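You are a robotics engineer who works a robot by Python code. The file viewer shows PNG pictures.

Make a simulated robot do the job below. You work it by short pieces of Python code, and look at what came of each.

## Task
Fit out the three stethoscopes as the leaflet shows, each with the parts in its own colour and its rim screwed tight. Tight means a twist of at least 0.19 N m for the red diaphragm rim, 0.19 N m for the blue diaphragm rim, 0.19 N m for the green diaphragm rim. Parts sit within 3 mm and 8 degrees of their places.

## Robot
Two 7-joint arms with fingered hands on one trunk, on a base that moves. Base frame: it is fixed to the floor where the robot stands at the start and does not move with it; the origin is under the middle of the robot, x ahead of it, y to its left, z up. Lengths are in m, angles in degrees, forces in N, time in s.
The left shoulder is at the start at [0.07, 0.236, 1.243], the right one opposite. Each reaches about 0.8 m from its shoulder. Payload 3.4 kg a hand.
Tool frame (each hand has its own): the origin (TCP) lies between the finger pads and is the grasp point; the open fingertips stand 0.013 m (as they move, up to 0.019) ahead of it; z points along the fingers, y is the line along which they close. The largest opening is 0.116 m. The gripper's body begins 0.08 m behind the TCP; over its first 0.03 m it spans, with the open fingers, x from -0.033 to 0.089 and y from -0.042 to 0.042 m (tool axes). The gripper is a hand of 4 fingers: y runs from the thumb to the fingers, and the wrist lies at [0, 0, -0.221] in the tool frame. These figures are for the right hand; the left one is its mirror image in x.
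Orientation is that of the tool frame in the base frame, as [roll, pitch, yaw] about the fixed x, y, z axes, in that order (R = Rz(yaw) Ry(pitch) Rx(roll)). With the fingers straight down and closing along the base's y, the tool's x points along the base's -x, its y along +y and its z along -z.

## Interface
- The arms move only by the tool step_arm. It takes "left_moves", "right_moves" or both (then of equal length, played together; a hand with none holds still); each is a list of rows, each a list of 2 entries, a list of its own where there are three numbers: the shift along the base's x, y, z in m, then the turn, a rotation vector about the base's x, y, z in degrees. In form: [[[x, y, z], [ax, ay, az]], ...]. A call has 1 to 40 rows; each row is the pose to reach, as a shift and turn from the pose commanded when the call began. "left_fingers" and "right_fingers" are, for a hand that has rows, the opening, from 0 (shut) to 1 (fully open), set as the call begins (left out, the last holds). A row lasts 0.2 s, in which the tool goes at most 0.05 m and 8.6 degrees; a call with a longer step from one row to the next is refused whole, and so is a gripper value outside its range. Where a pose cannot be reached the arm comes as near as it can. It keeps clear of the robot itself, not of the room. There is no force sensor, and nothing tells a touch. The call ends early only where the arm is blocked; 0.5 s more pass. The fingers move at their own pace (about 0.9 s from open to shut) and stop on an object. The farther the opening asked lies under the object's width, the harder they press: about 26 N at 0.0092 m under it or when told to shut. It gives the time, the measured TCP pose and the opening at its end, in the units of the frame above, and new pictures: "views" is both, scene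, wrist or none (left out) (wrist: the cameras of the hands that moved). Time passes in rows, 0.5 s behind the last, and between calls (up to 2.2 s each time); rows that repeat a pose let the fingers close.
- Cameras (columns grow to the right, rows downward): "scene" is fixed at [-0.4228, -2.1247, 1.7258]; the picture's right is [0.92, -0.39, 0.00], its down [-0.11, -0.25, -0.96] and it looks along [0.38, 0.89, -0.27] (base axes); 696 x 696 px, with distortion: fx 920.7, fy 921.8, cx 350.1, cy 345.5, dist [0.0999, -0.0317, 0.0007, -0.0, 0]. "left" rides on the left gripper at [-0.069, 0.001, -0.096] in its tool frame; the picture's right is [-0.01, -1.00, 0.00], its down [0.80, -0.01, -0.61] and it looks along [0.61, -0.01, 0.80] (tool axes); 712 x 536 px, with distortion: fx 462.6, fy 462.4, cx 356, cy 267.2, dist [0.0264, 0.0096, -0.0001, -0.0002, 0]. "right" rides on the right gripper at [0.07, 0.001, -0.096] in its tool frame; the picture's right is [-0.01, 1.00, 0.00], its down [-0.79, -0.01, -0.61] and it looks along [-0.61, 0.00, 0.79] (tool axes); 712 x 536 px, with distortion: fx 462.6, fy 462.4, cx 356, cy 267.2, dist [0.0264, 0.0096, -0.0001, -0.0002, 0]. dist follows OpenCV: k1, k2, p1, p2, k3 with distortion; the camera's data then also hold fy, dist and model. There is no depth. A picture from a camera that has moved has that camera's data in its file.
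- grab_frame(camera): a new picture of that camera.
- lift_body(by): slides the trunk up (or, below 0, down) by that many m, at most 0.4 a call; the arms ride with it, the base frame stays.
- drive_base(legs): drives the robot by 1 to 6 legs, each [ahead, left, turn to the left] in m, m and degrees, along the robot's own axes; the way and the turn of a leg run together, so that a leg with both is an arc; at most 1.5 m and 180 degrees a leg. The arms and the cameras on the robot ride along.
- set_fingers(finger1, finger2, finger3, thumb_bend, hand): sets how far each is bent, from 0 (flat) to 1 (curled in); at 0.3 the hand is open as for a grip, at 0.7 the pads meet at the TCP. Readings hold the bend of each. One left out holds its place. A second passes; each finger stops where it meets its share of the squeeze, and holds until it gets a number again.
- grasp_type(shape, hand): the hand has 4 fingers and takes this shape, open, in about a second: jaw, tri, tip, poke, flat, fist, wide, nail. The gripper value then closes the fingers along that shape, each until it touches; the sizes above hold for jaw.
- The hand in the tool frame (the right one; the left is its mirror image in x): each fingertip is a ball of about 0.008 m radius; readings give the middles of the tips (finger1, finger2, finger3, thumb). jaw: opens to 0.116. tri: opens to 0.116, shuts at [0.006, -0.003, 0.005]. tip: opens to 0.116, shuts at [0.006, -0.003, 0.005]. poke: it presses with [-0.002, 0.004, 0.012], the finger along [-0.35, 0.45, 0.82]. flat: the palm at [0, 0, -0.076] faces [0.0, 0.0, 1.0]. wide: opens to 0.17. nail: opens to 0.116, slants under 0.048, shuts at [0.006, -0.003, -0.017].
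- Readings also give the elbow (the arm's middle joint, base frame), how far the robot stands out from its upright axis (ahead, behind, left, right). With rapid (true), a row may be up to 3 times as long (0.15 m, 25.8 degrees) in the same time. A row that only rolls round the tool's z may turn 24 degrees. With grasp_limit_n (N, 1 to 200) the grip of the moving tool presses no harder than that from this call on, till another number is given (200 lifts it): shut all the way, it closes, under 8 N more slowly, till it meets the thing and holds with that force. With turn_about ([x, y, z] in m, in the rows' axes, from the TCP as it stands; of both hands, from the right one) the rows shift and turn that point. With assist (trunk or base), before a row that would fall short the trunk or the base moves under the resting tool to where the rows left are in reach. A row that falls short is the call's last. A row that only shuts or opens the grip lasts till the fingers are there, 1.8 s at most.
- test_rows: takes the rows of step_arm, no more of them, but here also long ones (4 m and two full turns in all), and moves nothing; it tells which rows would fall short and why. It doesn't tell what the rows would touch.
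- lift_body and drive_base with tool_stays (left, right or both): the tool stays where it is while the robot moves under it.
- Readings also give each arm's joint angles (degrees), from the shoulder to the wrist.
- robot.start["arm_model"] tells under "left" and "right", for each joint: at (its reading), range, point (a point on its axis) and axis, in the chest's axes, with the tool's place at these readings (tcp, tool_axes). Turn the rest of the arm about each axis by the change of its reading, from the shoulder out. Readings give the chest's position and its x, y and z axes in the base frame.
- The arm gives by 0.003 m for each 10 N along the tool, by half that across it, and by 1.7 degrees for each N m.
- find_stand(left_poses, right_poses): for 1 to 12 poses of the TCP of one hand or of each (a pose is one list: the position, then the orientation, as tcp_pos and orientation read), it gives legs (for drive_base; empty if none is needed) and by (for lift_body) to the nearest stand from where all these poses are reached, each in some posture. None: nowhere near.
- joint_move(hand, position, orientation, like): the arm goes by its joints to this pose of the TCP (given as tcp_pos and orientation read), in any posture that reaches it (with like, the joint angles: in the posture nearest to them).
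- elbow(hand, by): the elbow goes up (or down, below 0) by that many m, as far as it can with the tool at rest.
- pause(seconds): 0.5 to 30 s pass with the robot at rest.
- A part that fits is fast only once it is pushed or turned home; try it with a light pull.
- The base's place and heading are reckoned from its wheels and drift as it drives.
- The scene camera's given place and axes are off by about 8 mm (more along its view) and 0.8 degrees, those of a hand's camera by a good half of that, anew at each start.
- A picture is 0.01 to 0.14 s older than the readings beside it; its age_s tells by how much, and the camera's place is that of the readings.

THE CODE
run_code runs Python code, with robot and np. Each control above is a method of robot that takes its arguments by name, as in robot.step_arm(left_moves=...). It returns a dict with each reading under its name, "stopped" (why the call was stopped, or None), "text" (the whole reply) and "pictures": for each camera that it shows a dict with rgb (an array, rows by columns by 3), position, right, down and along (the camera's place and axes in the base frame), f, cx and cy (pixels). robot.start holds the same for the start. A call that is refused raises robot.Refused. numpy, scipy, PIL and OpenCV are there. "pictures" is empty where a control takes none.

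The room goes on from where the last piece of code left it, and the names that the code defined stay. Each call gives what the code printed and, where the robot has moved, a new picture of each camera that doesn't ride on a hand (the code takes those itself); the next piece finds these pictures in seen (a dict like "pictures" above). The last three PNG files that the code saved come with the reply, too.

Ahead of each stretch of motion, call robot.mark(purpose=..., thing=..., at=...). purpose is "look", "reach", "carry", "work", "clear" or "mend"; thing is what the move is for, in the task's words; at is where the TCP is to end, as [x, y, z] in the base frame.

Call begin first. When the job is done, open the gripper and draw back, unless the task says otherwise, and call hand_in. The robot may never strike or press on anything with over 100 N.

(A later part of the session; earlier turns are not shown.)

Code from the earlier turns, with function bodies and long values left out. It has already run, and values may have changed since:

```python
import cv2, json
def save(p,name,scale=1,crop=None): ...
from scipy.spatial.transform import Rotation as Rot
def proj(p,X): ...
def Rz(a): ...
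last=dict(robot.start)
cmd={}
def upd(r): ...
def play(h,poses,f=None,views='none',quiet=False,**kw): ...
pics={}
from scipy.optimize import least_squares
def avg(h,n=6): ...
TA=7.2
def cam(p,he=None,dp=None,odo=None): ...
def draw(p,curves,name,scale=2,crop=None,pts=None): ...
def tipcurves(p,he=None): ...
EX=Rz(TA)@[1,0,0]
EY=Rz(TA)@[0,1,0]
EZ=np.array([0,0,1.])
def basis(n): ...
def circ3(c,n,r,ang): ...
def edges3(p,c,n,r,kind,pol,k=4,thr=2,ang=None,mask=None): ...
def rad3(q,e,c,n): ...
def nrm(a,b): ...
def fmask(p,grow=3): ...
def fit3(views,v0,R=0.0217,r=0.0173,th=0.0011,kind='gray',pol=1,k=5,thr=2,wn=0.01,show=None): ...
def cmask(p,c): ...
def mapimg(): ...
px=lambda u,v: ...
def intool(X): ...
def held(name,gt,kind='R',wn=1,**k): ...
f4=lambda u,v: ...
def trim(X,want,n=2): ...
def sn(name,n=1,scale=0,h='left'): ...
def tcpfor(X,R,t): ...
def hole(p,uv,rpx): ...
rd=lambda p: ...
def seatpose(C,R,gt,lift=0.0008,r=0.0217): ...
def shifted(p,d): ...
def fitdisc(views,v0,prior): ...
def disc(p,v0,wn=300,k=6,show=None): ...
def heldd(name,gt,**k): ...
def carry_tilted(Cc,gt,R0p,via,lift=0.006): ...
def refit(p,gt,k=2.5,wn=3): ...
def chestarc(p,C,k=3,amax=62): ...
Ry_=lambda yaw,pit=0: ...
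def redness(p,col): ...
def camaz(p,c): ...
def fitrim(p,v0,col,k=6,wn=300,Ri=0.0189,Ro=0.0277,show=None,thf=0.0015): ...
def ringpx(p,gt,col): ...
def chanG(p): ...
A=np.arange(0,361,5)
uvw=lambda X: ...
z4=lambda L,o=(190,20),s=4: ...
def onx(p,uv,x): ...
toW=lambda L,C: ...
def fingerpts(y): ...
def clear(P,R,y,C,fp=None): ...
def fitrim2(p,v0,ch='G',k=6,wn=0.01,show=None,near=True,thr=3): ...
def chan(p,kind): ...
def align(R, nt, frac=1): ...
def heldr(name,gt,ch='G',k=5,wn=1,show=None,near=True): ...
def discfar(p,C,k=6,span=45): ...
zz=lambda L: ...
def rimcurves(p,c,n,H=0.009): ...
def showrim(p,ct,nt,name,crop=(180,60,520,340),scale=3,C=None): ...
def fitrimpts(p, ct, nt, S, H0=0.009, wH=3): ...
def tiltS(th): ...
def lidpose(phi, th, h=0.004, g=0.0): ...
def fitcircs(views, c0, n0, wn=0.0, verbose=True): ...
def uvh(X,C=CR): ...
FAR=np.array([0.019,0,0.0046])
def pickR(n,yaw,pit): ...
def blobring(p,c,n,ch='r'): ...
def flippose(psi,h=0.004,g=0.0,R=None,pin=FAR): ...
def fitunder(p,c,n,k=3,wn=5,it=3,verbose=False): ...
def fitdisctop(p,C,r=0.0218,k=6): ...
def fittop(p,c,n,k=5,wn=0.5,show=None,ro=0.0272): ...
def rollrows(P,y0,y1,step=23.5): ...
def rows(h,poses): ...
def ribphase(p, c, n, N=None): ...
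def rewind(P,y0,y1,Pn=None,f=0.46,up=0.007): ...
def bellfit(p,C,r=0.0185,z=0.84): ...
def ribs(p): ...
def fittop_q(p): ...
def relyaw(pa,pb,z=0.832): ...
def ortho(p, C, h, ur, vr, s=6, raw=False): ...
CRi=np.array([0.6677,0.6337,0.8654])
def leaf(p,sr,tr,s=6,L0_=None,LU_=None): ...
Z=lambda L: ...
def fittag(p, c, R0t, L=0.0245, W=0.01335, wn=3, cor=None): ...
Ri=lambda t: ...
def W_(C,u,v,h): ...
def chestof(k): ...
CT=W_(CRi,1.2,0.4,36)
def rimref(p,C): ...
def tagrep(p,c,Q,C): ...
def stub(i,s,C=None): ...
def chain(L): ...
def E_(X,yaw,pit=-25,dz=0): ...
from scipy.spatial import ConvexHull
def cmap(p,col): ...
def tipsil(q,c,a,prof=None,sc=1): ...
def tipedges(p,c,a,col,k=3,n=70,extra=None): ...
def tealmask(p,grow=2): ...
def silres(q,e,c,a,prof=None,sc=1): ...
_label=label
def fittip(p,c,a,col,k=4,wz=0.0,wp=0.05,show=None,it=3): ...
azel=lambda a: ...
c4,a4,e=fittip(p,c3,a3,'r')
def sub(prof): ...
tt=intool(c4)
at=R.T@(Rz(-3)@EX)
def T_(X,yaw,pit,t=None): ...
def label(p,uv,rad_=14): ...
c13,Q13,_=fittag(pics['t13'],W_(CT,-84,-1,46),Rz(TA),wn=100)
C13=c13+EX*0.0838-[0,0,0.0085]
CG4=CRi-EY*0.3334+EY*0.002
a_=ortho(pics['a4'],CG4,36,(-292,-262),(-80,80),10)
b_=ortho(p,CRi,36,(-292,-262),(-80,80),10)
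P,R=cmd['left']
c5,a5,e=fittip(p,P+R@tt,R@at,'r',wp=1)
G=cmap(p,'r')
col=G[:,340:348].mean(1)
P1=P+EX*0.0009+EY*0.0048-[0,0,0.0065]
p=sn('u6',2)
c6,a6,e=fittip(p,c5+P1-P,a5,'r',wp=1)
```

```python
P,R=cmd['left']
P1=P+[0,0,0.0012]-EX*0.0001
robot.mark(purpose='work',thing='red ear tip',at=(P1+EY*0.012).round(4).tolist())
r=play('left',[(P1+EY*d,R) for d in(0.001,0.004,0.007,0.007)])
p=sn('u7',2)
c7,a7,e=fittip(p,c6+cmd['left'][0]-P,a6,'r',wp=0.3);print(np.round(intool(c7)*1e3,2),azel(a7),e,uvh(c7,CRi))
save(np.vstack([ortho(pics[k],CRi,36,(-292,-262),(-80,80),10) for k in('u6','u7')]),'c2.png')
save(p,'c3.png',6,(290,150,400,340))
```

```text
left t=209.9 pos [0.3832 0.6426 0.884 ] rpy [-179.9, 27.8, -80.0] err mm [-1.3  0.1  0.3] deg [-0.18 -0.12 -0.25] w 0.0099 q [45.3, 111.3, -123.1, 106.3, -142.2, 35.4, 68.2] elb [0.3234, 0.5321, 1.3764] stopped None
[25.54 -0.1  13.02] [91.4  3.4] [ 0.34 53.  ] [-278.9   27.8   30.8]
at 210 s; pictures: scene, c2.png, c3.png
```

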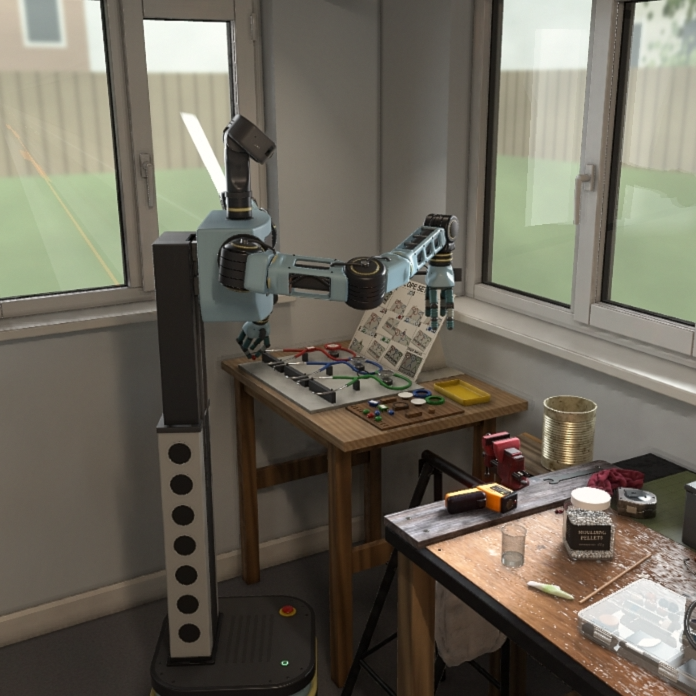

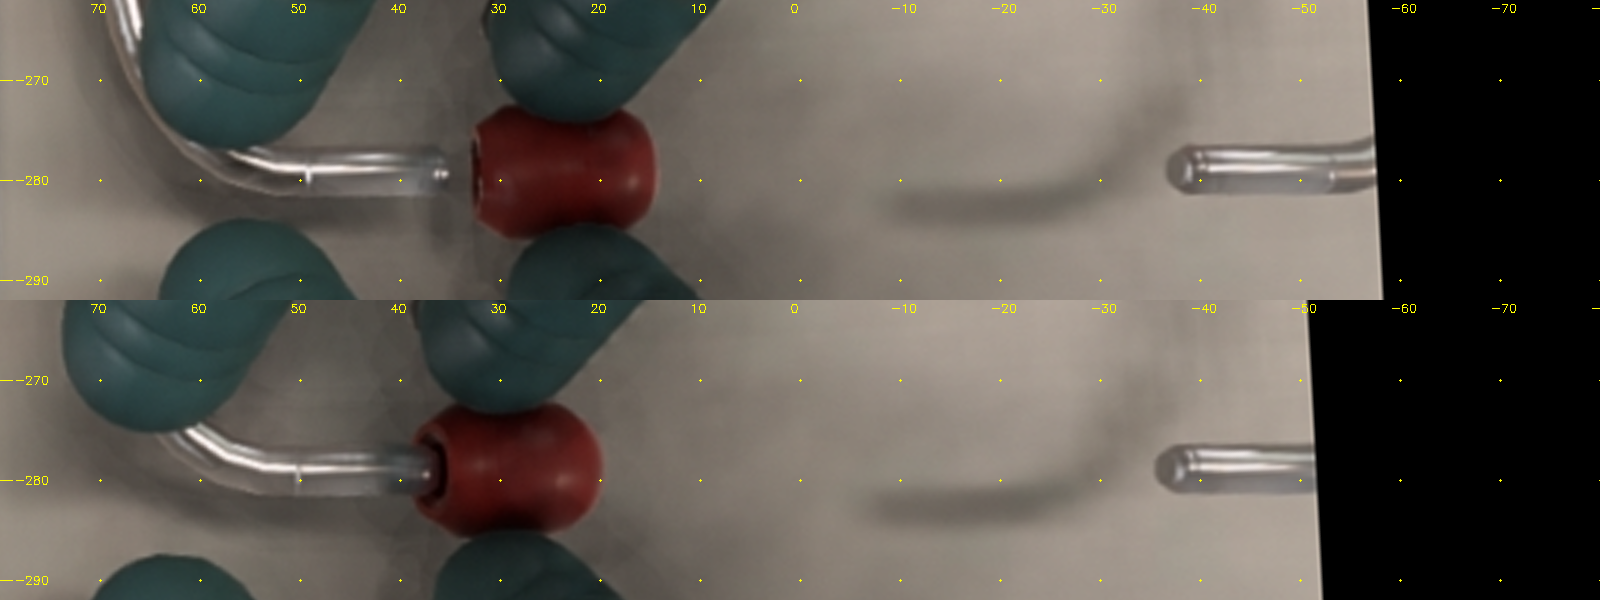

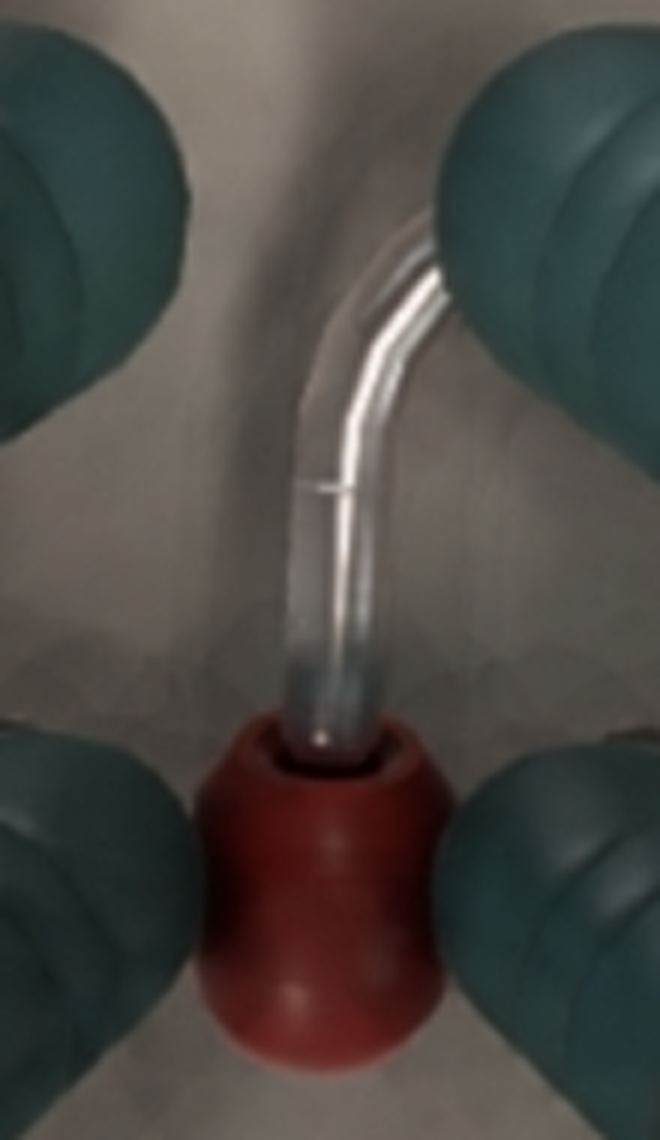

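```python
print(np.round(p['tips']*1e3,1).tolist(),last['left_bend'])
p=sn('u7',6)
def bright(im,g=0.6): return (255*(im/255.)**g*1.1).clip(0,255).astype(np.uint8)
save(bright(np.hstack([pics[k]['rgb'][240:340,305:385] for k in('u4','u6','u7')])),'c3.png',8)
s2=avg('scene',10);uv=proj(s2,c7)[0].astype(int);save(bright(s2['rgb'][uv[1]-25:uv[1]+25,uv[0]-30:uv[0]+40],0.8),'c2.png',14)
```

```text
[[-18.7, 13.6, 4.9], [19.3, 11.8, 4.3], [19.7, -13.6, 4.4], [-19.4, -12.5, 5.4]] [0.67, 0.66, 0.66, 0.66]
at 210 s; pictures: c3.png, c2.png
```

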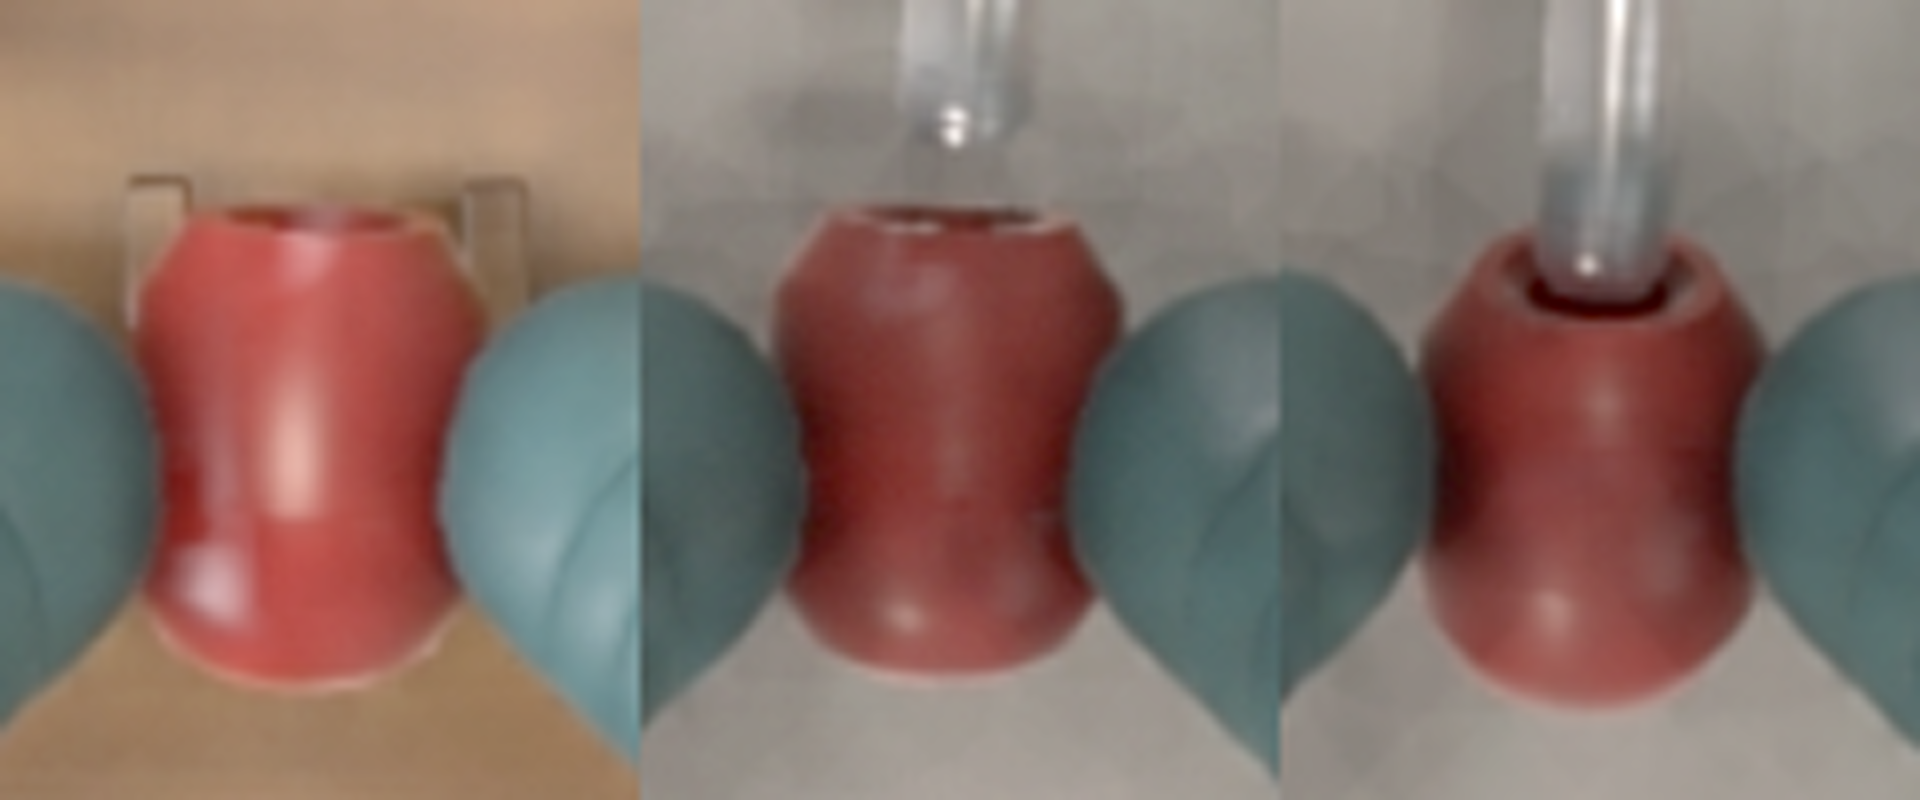

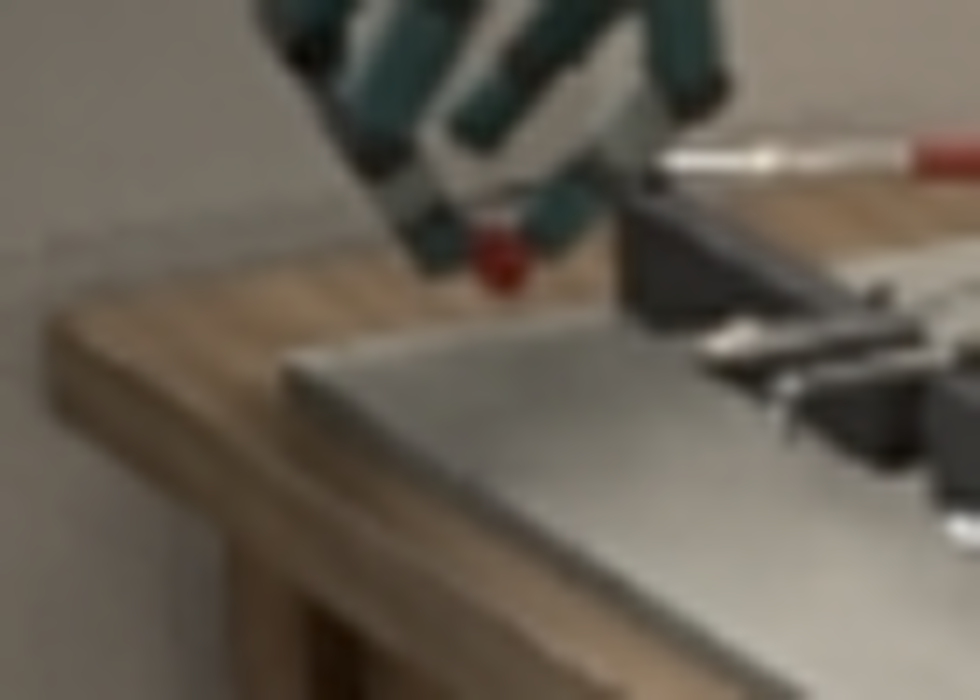

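```python
def tipman(p,face,sil,c,a,inner=None,rf=4.76):
    q=cam(p);side=np.cross(EZ,a);side/=np.linalg.norm(side);ah=np.cross(side,EZ)
    def un(u):
        a_=Rot.from_rotvec(EZ*np.radians(u[3])).as_matrix()@(ah*np.cos(np.radians(u[4]))+EZ*np.sin(np.radians(u[4])));return c+u[:3]*1e-3,a_
    def f(u):
        c_,a_=un(u);cv=proj(q,circ3(c_+a_*0.0085,a_,rf*1e-3,np.arange(0,360,5.)));H=ConvexHull(cv).equations
        return np.r_[(face@H[:,:2].T+H[:,2]).max(1),silres(q,sil,c_,a_)]
    s_=least_squares(f,[0,0,0,0,np.degrees(np.arcsin(a[2]))],diff_step=None);J=s_.jac
    c_,a_=un(s_.x);print(uvh(c_,CRi),azel(a_),'mouth',uvh(c_+a_*0.0085,CRi),'tool',np.round(intool(c_)*1e3,1),'rms',np.sqrt(np.mean(s_.fun**2)).round(2),'sd',(np.sqrt(np.diag(np.linalg.inv(J.T@J)))*0.3).round(1));return c_,a_
Z=lambda L,x0:z4(np.array(L,float)-[x0,0],(305,240),8)
a20=EY*np.cos(.35)+EZ*np.sin(.35)
c7,a7=tipman(p,Z([(1600,335),(1520,318),(1680,316),(1478,270),(1722,275),(1520,232),(1680,232)],1280),Z([(1440,318),(1750,322),(1590,707),(1480,672),(1700,672),(1430,605),(1748,600)],1280),c7+[0,0,.004],a20)
_=tipman(pics['u6'],Z([(950,208),(950,232),(825,218),(1085,222)],640),Z([(780,290),(1118,295),(800,250),(1102,255),(940,680),(830,645),(1050,648),(790,585),(1092,595)],640),c6,a6)
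_=tipman(pics['u4'],Z([(315,207),(315,235),(185,218),(450,225)],0),Z([(145,285),(480,300),(165,250),(465,255),(300,692),(190,660),(410,660),(148,605),(455,605)],0),c4,a4)
print(uvh(c4,CRi))
V=tipsil(cam(p),c7,a7)[0];draw(p,[np.vstack([V,V[:1]]),proj(cam(p),circ3(c7+a7*0.0085,a7,0.00476,A))]+tipcurves(p),'c3.png',8,(285,230,405,350))
```

```text
[-278.8   29.2   36.4] [91.2 15. ] mouth [-279.    37.4   38.6] tool [21.7 -0.3  8.8] rms 0.46 sd [0.  0.1 0.5 0.4 0.5]
[-279.    24.1   37.6] [91.4 -3.3] mouth [-279.2   32.5   37.1] tool [25.6  0.2  5.3] rms 0.46 sd [0.  0.1 0.4 0.5 0.8]
[-182.7 -489.4   19.7] [-2.8 -2.8] mouth [-174.2 -489.8   19.3] tool [ 491.2  -69.1 -222. ] rms 0.47 sd [0.1 0.  0.4 0.5 0.7]
[-183.8 -489.2   14.8]
at 210 s; pictures: c3.png
```

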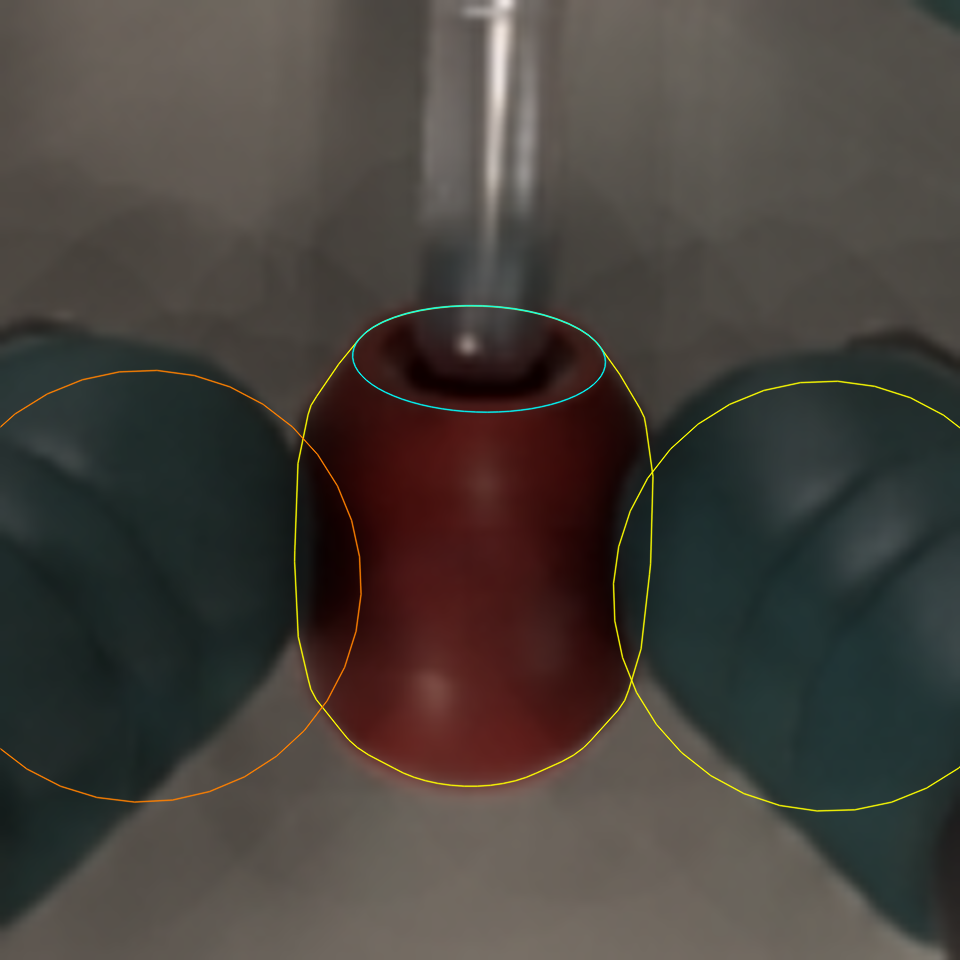

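```python
P,R=cmd['left']
P1=P+[0,0,0.0028]+EY*0.0015
r=play('left',[(P1,R),(P1,R)])
p=sn('u8',4);print(np.round(p['tips']*1e3,1).tolist())
save(bright(np.hstack([pics[k]['rgb'][210:340,305:385] for k in('u7','u8')])),'c3.png',8)
save(np.vstack([ortho(pics[k],CRi,36,(-292,-262),(-80,80),10) for k in('u7','u8')]),'c2.png')
```

```text
left t=211.3 pos [0.3819 0.6428 0.8867] rpy [-179.9, 27.8, -79.9] err mm [-2.4 -1.2  0.2] deg [-0.18 -0.12 -0.15] w 0.0093 q [45.1, 111.9, -122.7, 106.7, -142.1, 35.4, 67.7] elb [0.3205, 0.5293, 1.3807] stopped None
[[-18.7, 13.6, 4.9], [19.3, 11.8, 4.3], [18.2, -13.2, 4.5], [-19.4, -12.5, 5.4]]
at 211 s; pictures: scene, c3.png, c2.png
```

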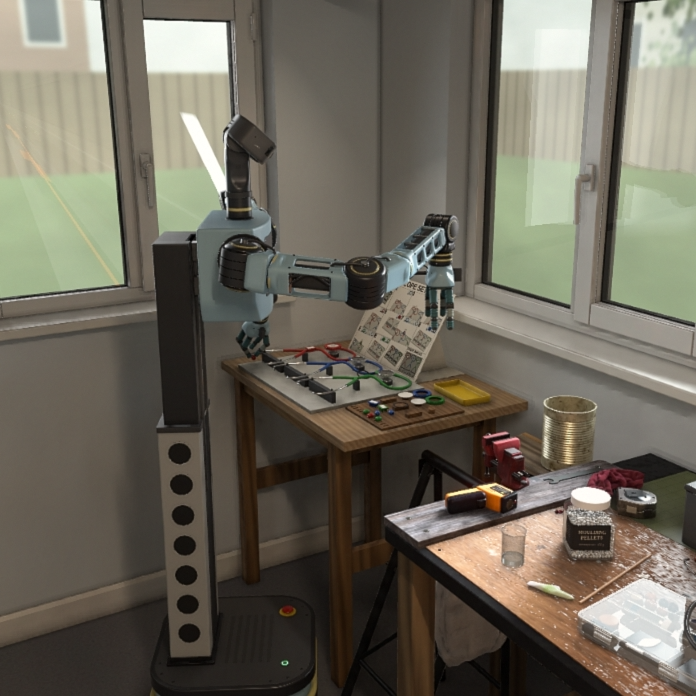

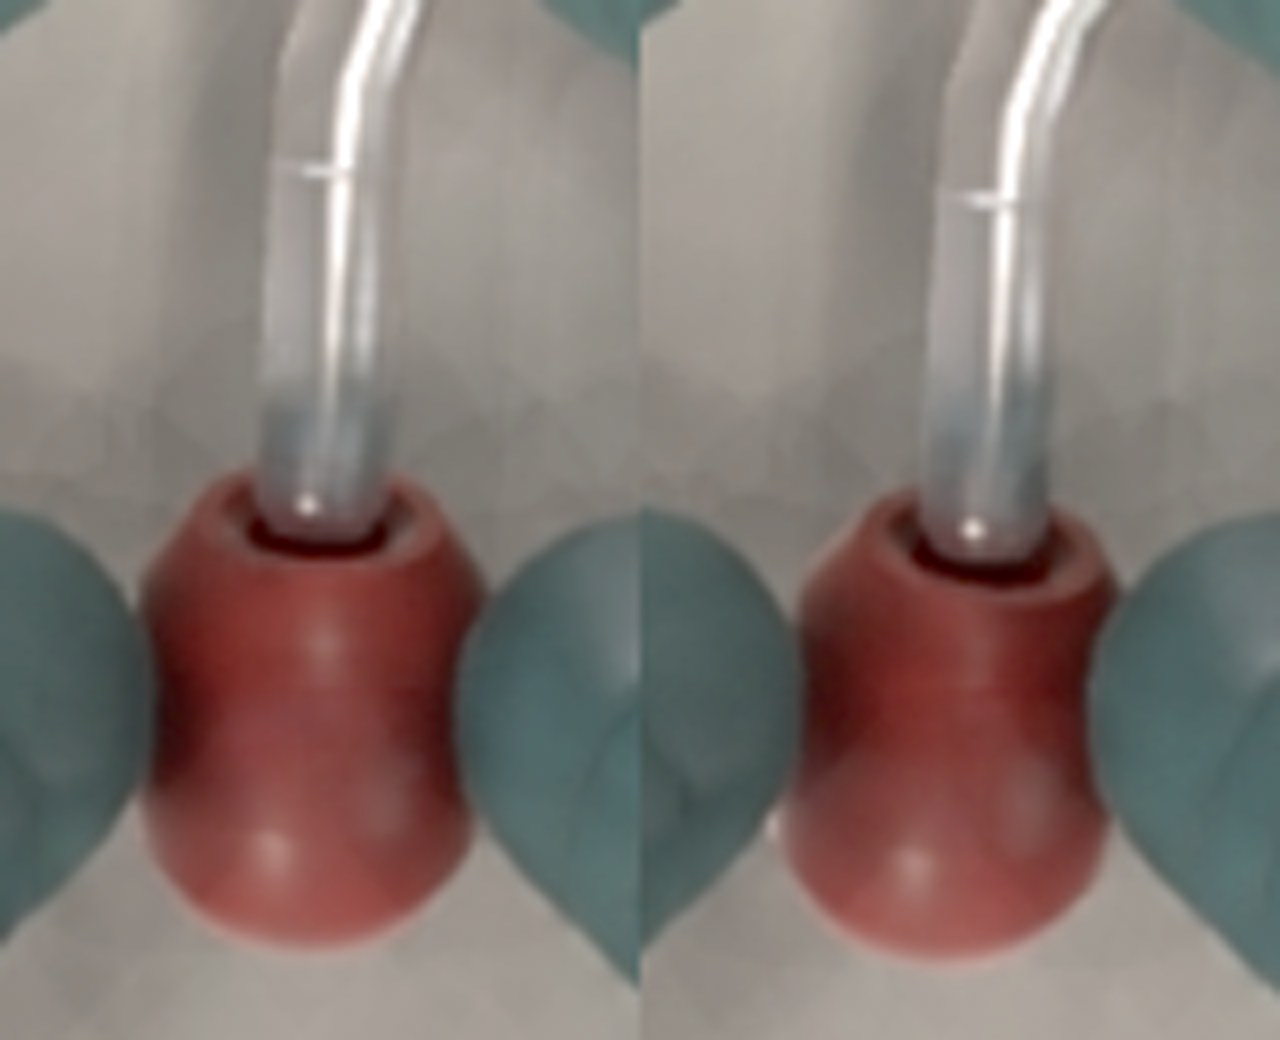

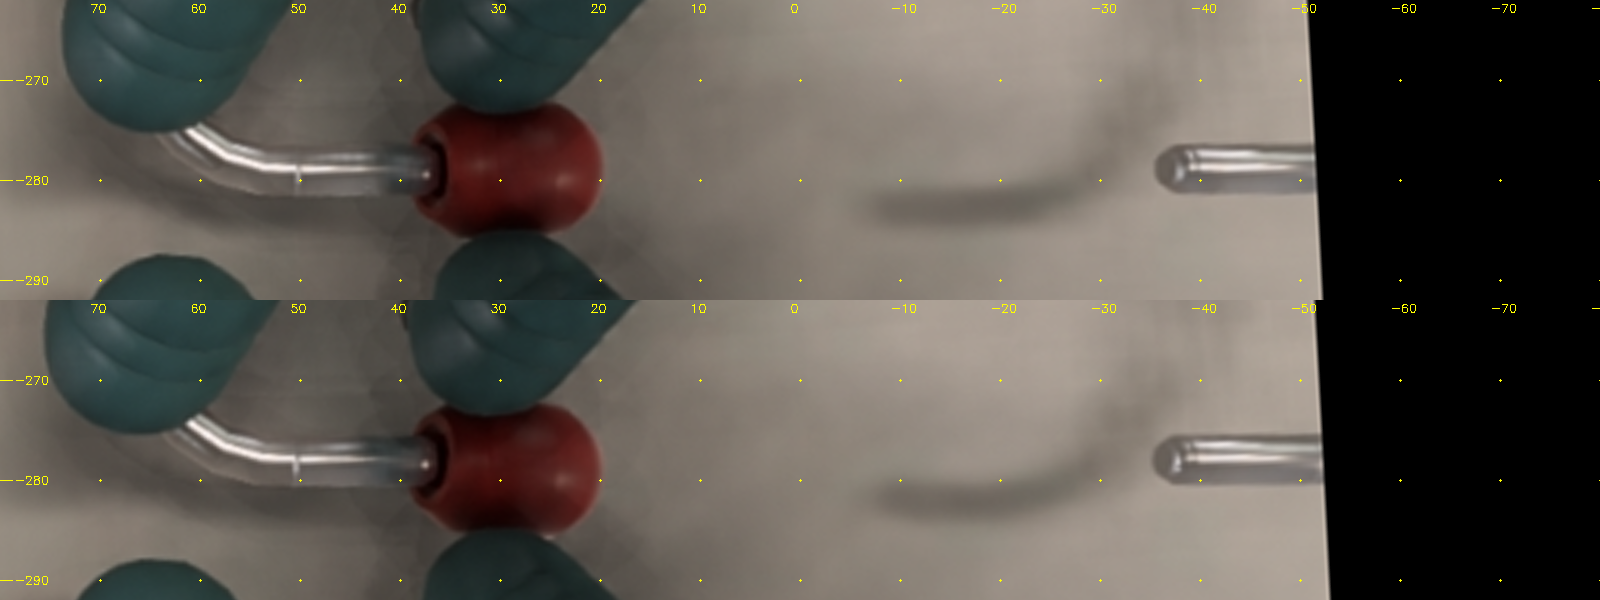

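```python
s3=avg('scene',16)
def redcen(s_,uv,w=5):
    im=s_['rgb'][uv[1]-w:uv[1]+w+1,uv[0]-w:uv[0]+w+1].astype(float);m=np.clip(im[...,0]-1.25*im[...,1]-5,0,None)
    yy,xx=np.mgrid[-w:w+1,-w:w+1];return np.array([uv[0]+(xx*m).sum()/m.sum(),uv[1]+(yy*m).sum()/m.sum()]),m.sum()
u0_=np.array([uv[0]-30+35,uv[1]-25+18]);print(u0_,redcen(s2,u0_),redcen(s3,u0_))
print(proj(s3,[c7,c7+[0,0,0.001],c7+EY*0.001,c7+EX*0.001]))
save(bright(np.hstack([s_['rgb'][u0_[1]-14:u0_[1]+14,u0_[0]-14:u0_[0]+20] for s_ in(s2,s3)]),0.8),'c2.png',26)
Z=lambda L,x0:z4(np.array(L,float)-[x0,0],(305,210),8)
_=tipman(pics['u7'],Z([(320,575),(240,558),(400,556),(198,510),(442,515),(240,472),(400,472)],0),Z([(160,558),(470,562),(310,947),(200,912),(420,912),(150,845),(468,840)],0),c7,a7)
c8_,a8=tipman(p,Z([(990,598),(900,572),(1060,598),(865,520),(1103,562),(900,490),(1075,512)],640),Z([(820,560),(1112,580),(940,961),(835,922),(1050,928),(790,855),(1100,850)],640),c7,a7)
V=tipsil(cam(p),c8_,a8)[0];q_=dict(p);q_['rgb']=bright(p['rgb']);draw(q_,[np.vstack([V,V[:1]]),proj(cam(p),circ3(c8_+a8*0.0085,a8,0.00476,A))],'c3.png',8,(285,230,405,350))
```

```text
[253 357] (array([253.3569, 357.2891]), np.float64(339.0)) (array([253.2475, 357.4111]), np.float64(279.75))
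[[247.8788 362.3157]
 [247.8696 362.0188]
 [247.7513 362.2384]
 [248.1637 362.2705]]
[-278.8   29.2   36.4] [91.2 15. ] mouth [-279.    37.4   38.6] tool [24.3 -0.2 10.5] rms 0.46 sd [0.  0.1 0.5 0.4 0.5]
[-278.7   29.4   36.6] [85.  15.6] mouth [-278.    37.5   38.9] tool [24.1 -0.3 10.4] rms 0.45 sd [0.  0.1 0.5 0.4 0.6]
at 211 s; pictures: c2.png, c3.png
```

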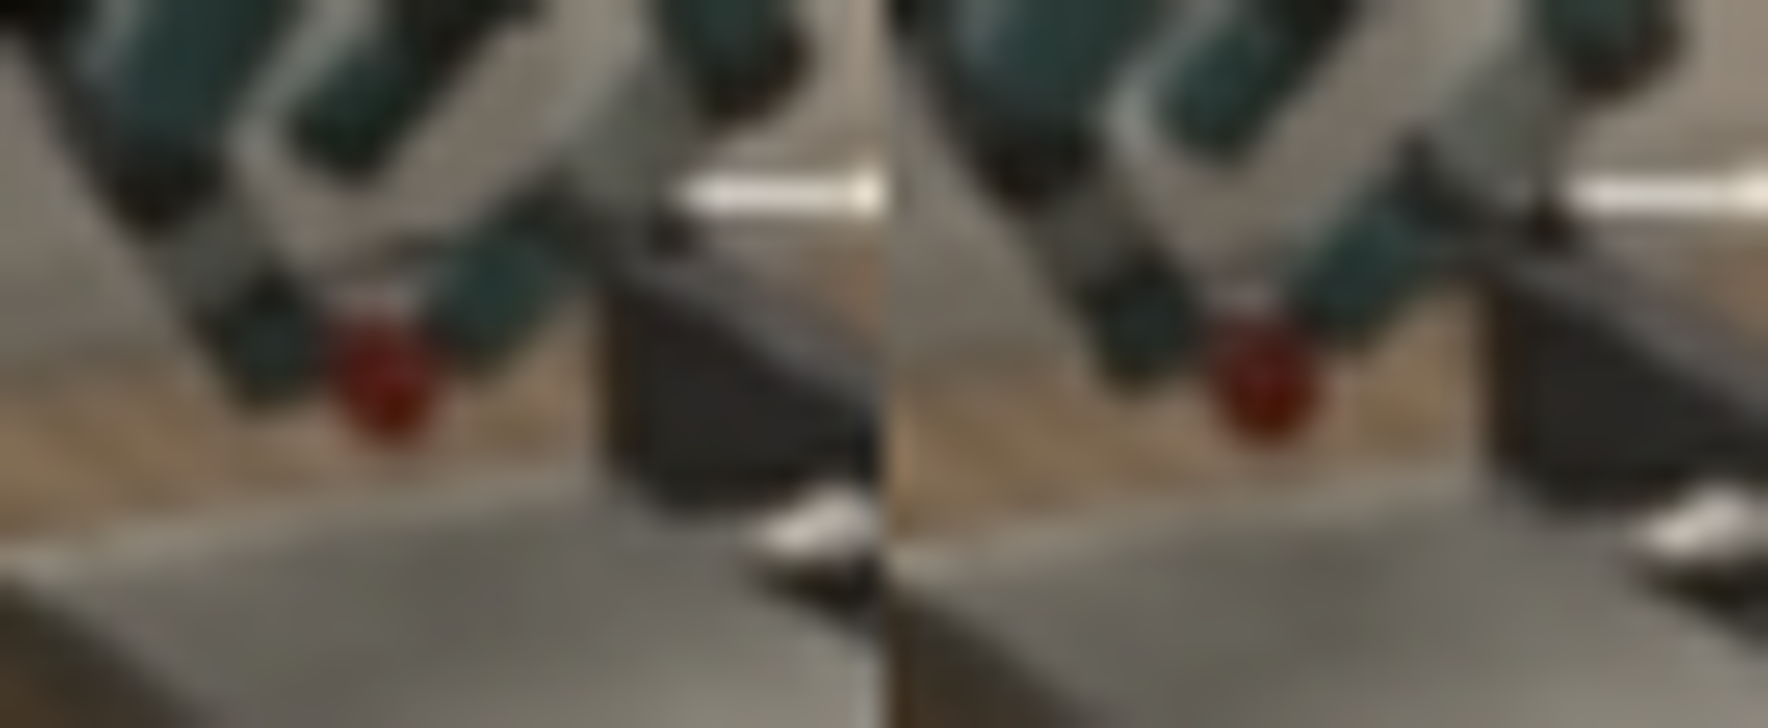

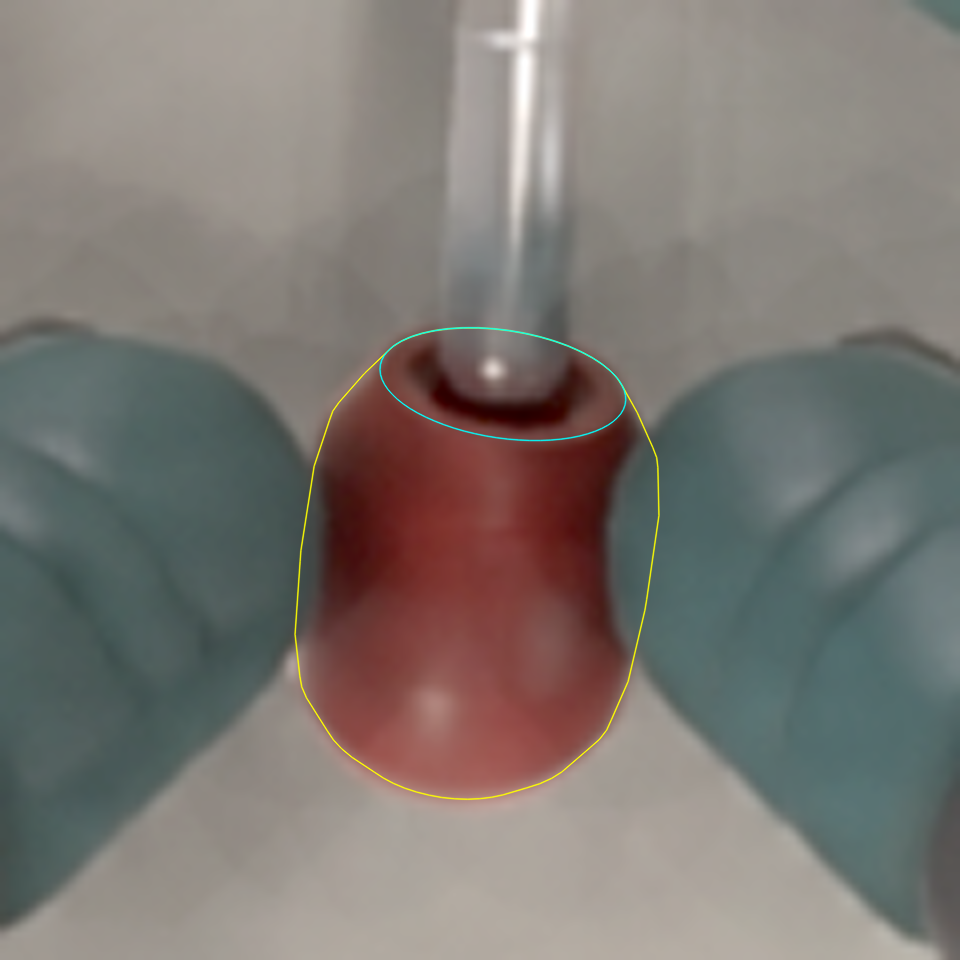

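```python
P,R=cmd['left']
print(uvh(P+R@FAR,CRi))
B_=lambda u,v,h:(tcpfor(W_(CRi,u,v,h),R,FAR),R)
r=play('left',[B_(-278.6,24,45),B_(-278.6,16,41),B_(-278.7,13.5,32),B_(-278.7,13.5,32)])
p=sn('u9',4);print(np.round(p['tips']*1e3,1).tolist())
save(bright(p['rgb'][150:340,285:405]),'c3.png',6)
save(np.vstack([ortho(pics[k],CRi,38,(-292,-262),(-80,80),10) for k in('u8','u9')]),'c2.png')
```

```text
[-279.1   31.1   44.1]
left t=212.6 pos [0.3856 0.6262 0.8746] rpy [-179.9, 27.8, -79.9] err mm [-1.3 -0.3  0.2] deg [-0.18 -0.12 -0.15] w 0.0092 q [46.2, 109.0, -124.1, 107.6, -144.5, 37.9, 72.1] elb [0.33, 0.5282, 1.3659] stopped None
[[-18.7, 13.6, 4.9], [19.3, 11.8, 4.3], [18.2, -13.2, 4.5], [-19.4, -12.5, 5.4]]
at 213 s; pictures: scene, c3.png, c2.png
```

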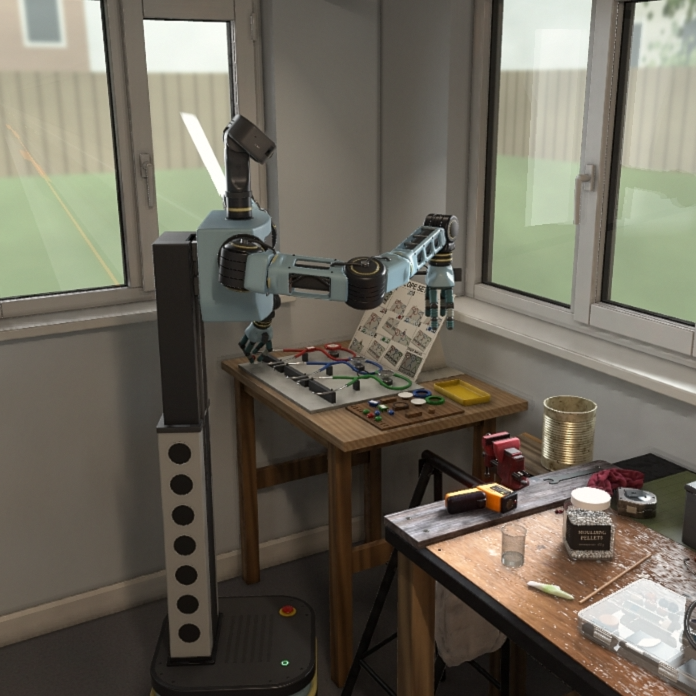

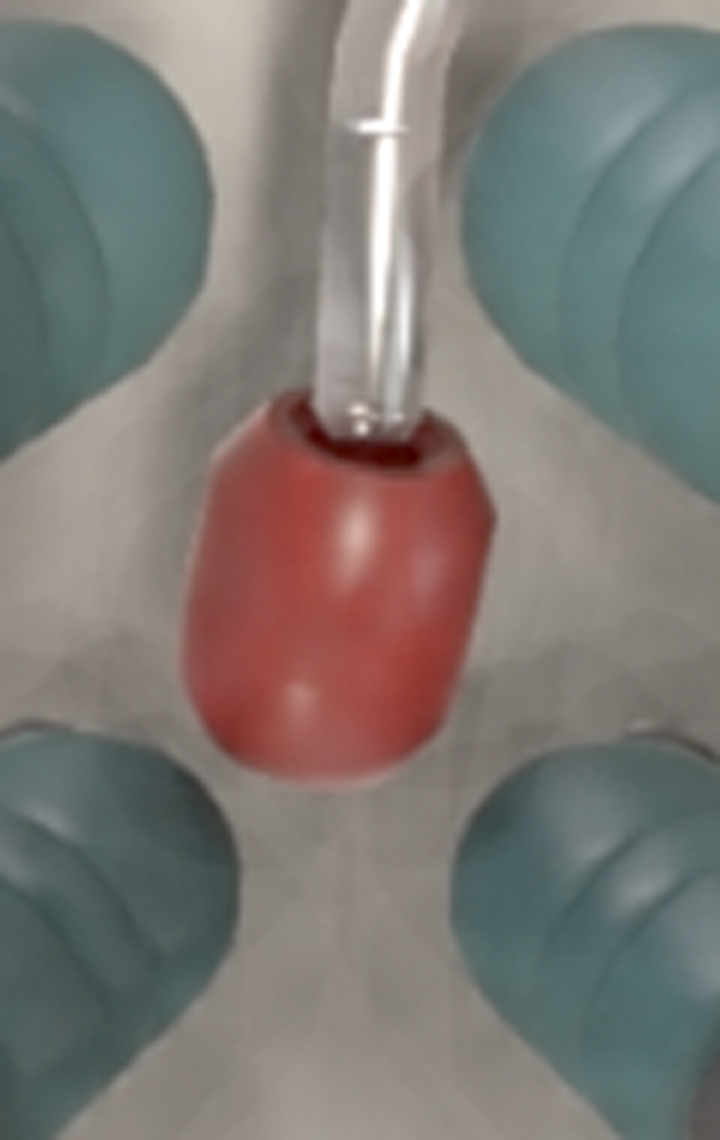

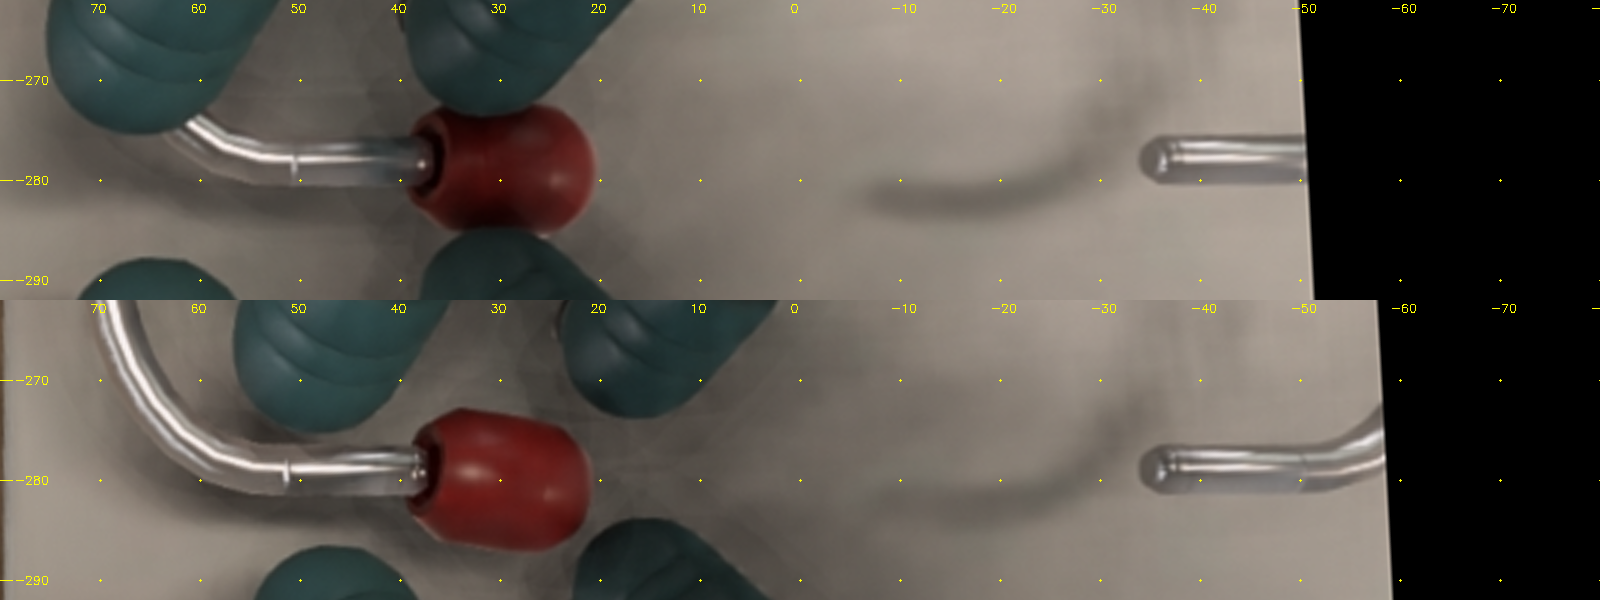

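```python
c9,a9,e=fittip(p,W_(CRi,-280,29.5,35.5),Rz(-9)@(EY*np.cos(.26)+EZ*np.sin(.26)),'r',wp=0.5);print(uvh(c9,CRi),azel(a9),e,uvh(c9+a9*0.0085,CRi))
ps=[B_(-279.8,14.5,32.3),B_(-279.6,17,34.5),B_(-279.3,19.5,36.3),B_(-279.1,23,37.2),B_(-279.1,26.5,37.4),B_(-279.1,26.6,37.4)]
r=play('left',ps,0.02,grasp_limit_n=20)
p=sn('u10',4);print(np.round(p['tips']*1e3,1).tolist())
save(bright(p['rgb'][150:340,285:405]),'c3.png',6)
save(np.vstack([ortho(pics[k],CRi,38,(-292,-262),(-80,80),10) for k in('u9','u10')]),'c2.png')
```

```text
[-280.2   29.2   33.6] [80.1 14.7] [ 0.22 64.  ] [-278.8   37.3   35.7]
left t=214.5 pos [0.3828 0.6349 0.8809] rpy [180.0, 27.6, -79.9] err mm [-2.1 -4.6  1.1] deg [-0.39 -0.07 -0.1 ] w 0.0021 q [45.3, 110.4, -123.5, 106.6, -142.9, 35.6, 69.7] elb [0.3251, 0.5274, 1.376] stopped None
[[-19.0, 9.3, 5.3], [19.0, 13.2, 5.5], [19.1, -9.4, 4.7], [-19.5, -9.7, 5.5]]
at 214 s; pictures: scene, c3.png, c2.png
```

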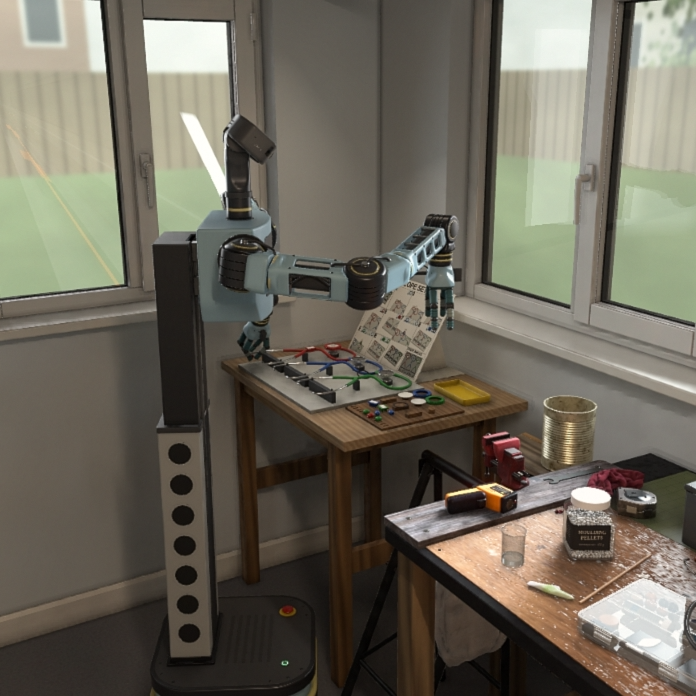

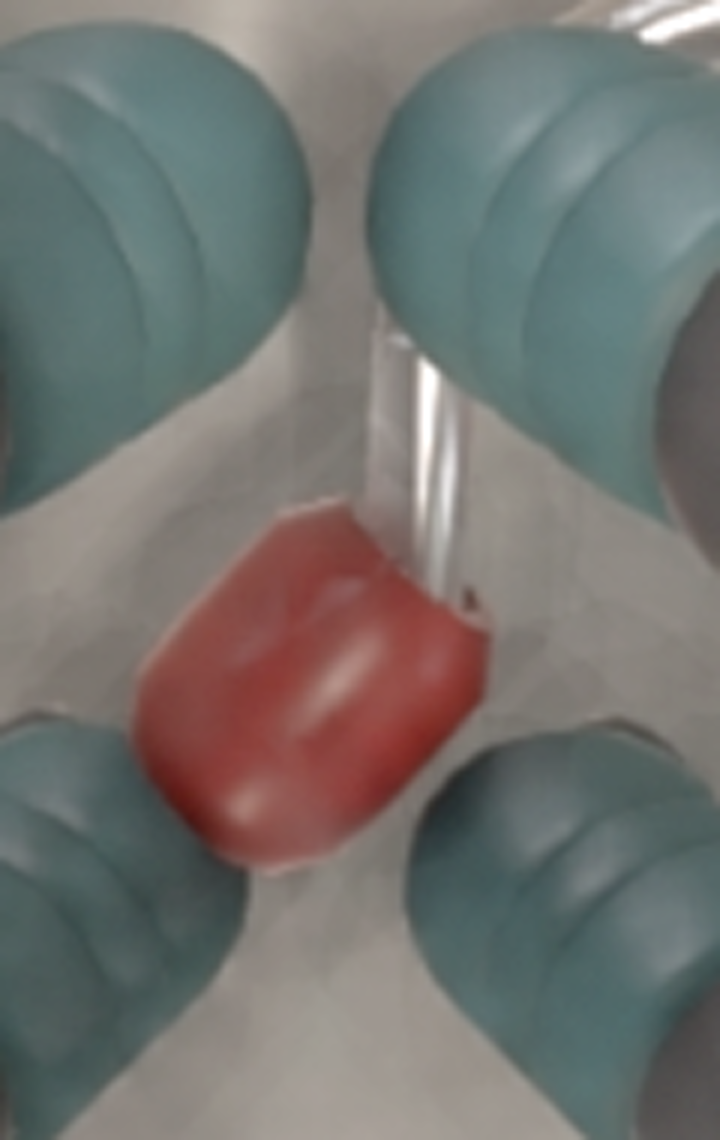

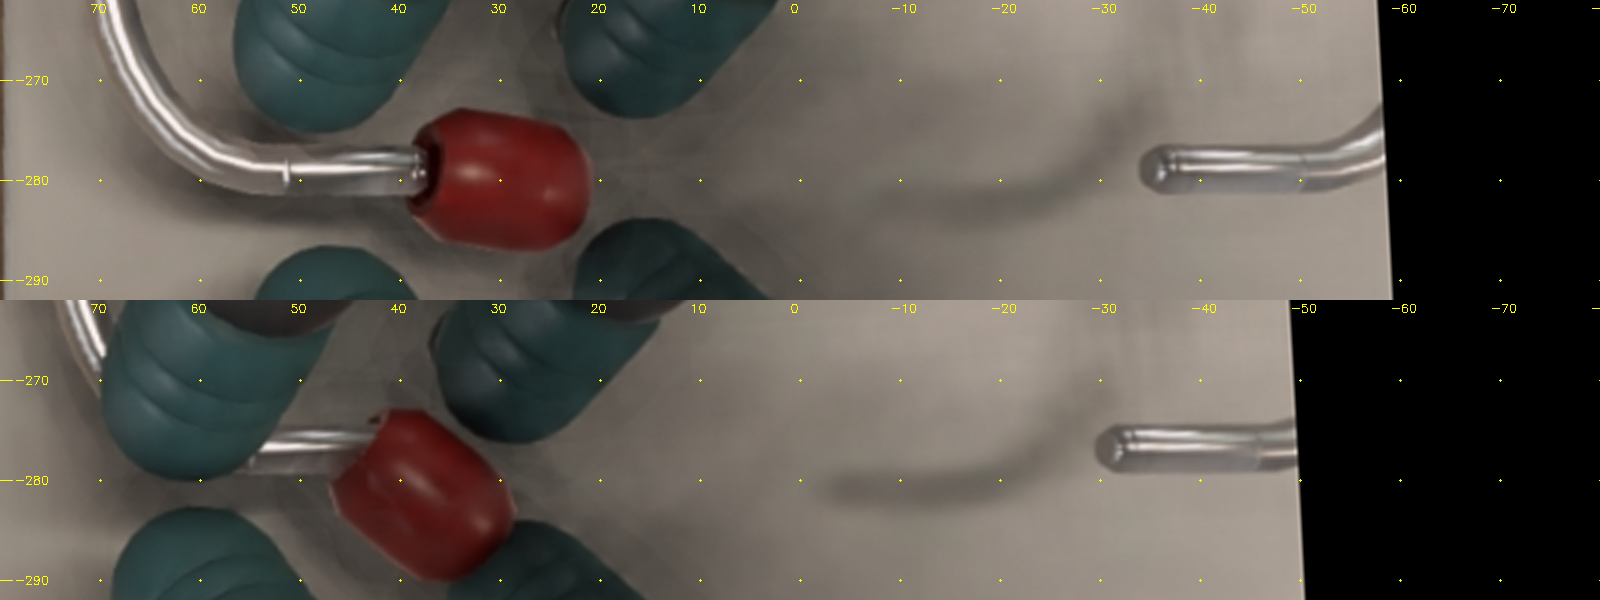

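```python
robot.mark(purpose='mend',thing='red ear tip',at=B_(-280,15,36.5)[0].round(4).tolist())
r=play('left',[B_(-280,22,37.2),B_(-280.5,17,36.5),B_(-280.5,16,36.5)])
p=sn('u11',4);print(np.round(p['tips']*1e3,1).tolist())
save(bright(p['rgb'][150:340,285:405]),'c3.png',6)
save(np.vstack([ortho(pics[k],CRi,38,(-296,-266),(-80,80),10) for k in('u10','u11')]),'c2.png')
c11_,a11,e=fittip(p,W_(CRi,-283,31,36),Rz(-35)@EY,'r',wp=0.05,k=8,it=5);print(uvh(c11_,CRi),azel(a11),e,uvh(c11_+a11*0.0085,CRi))
```

```text
left t=215.8 pos [0.3825 0.629  0.8795] rpy [-179.9, 27.8, -80.0] err mm [-2.3  0.2  0.6] deg [-0.18 -0.12 -0.25] w 0.0016 q [45.7, 110.2, -123.7, 108.1, -144.5, 37.5, 71.5] elb [0.3256, 0.5304, 1.3743] stopped None
[[-19.0, 9.3, 5.3], [18.2, 5.9, 3.7], [18.9, -8.5, 4.1], [-19.5, -9.7, 5.5]]
[-280.7   30.6   33.9] [70.4 -3.3] [ 0.21 70.  ] [-277.9   38.6   33.4]
at 216 s; pictures: scene, c3.png, c2.png
```

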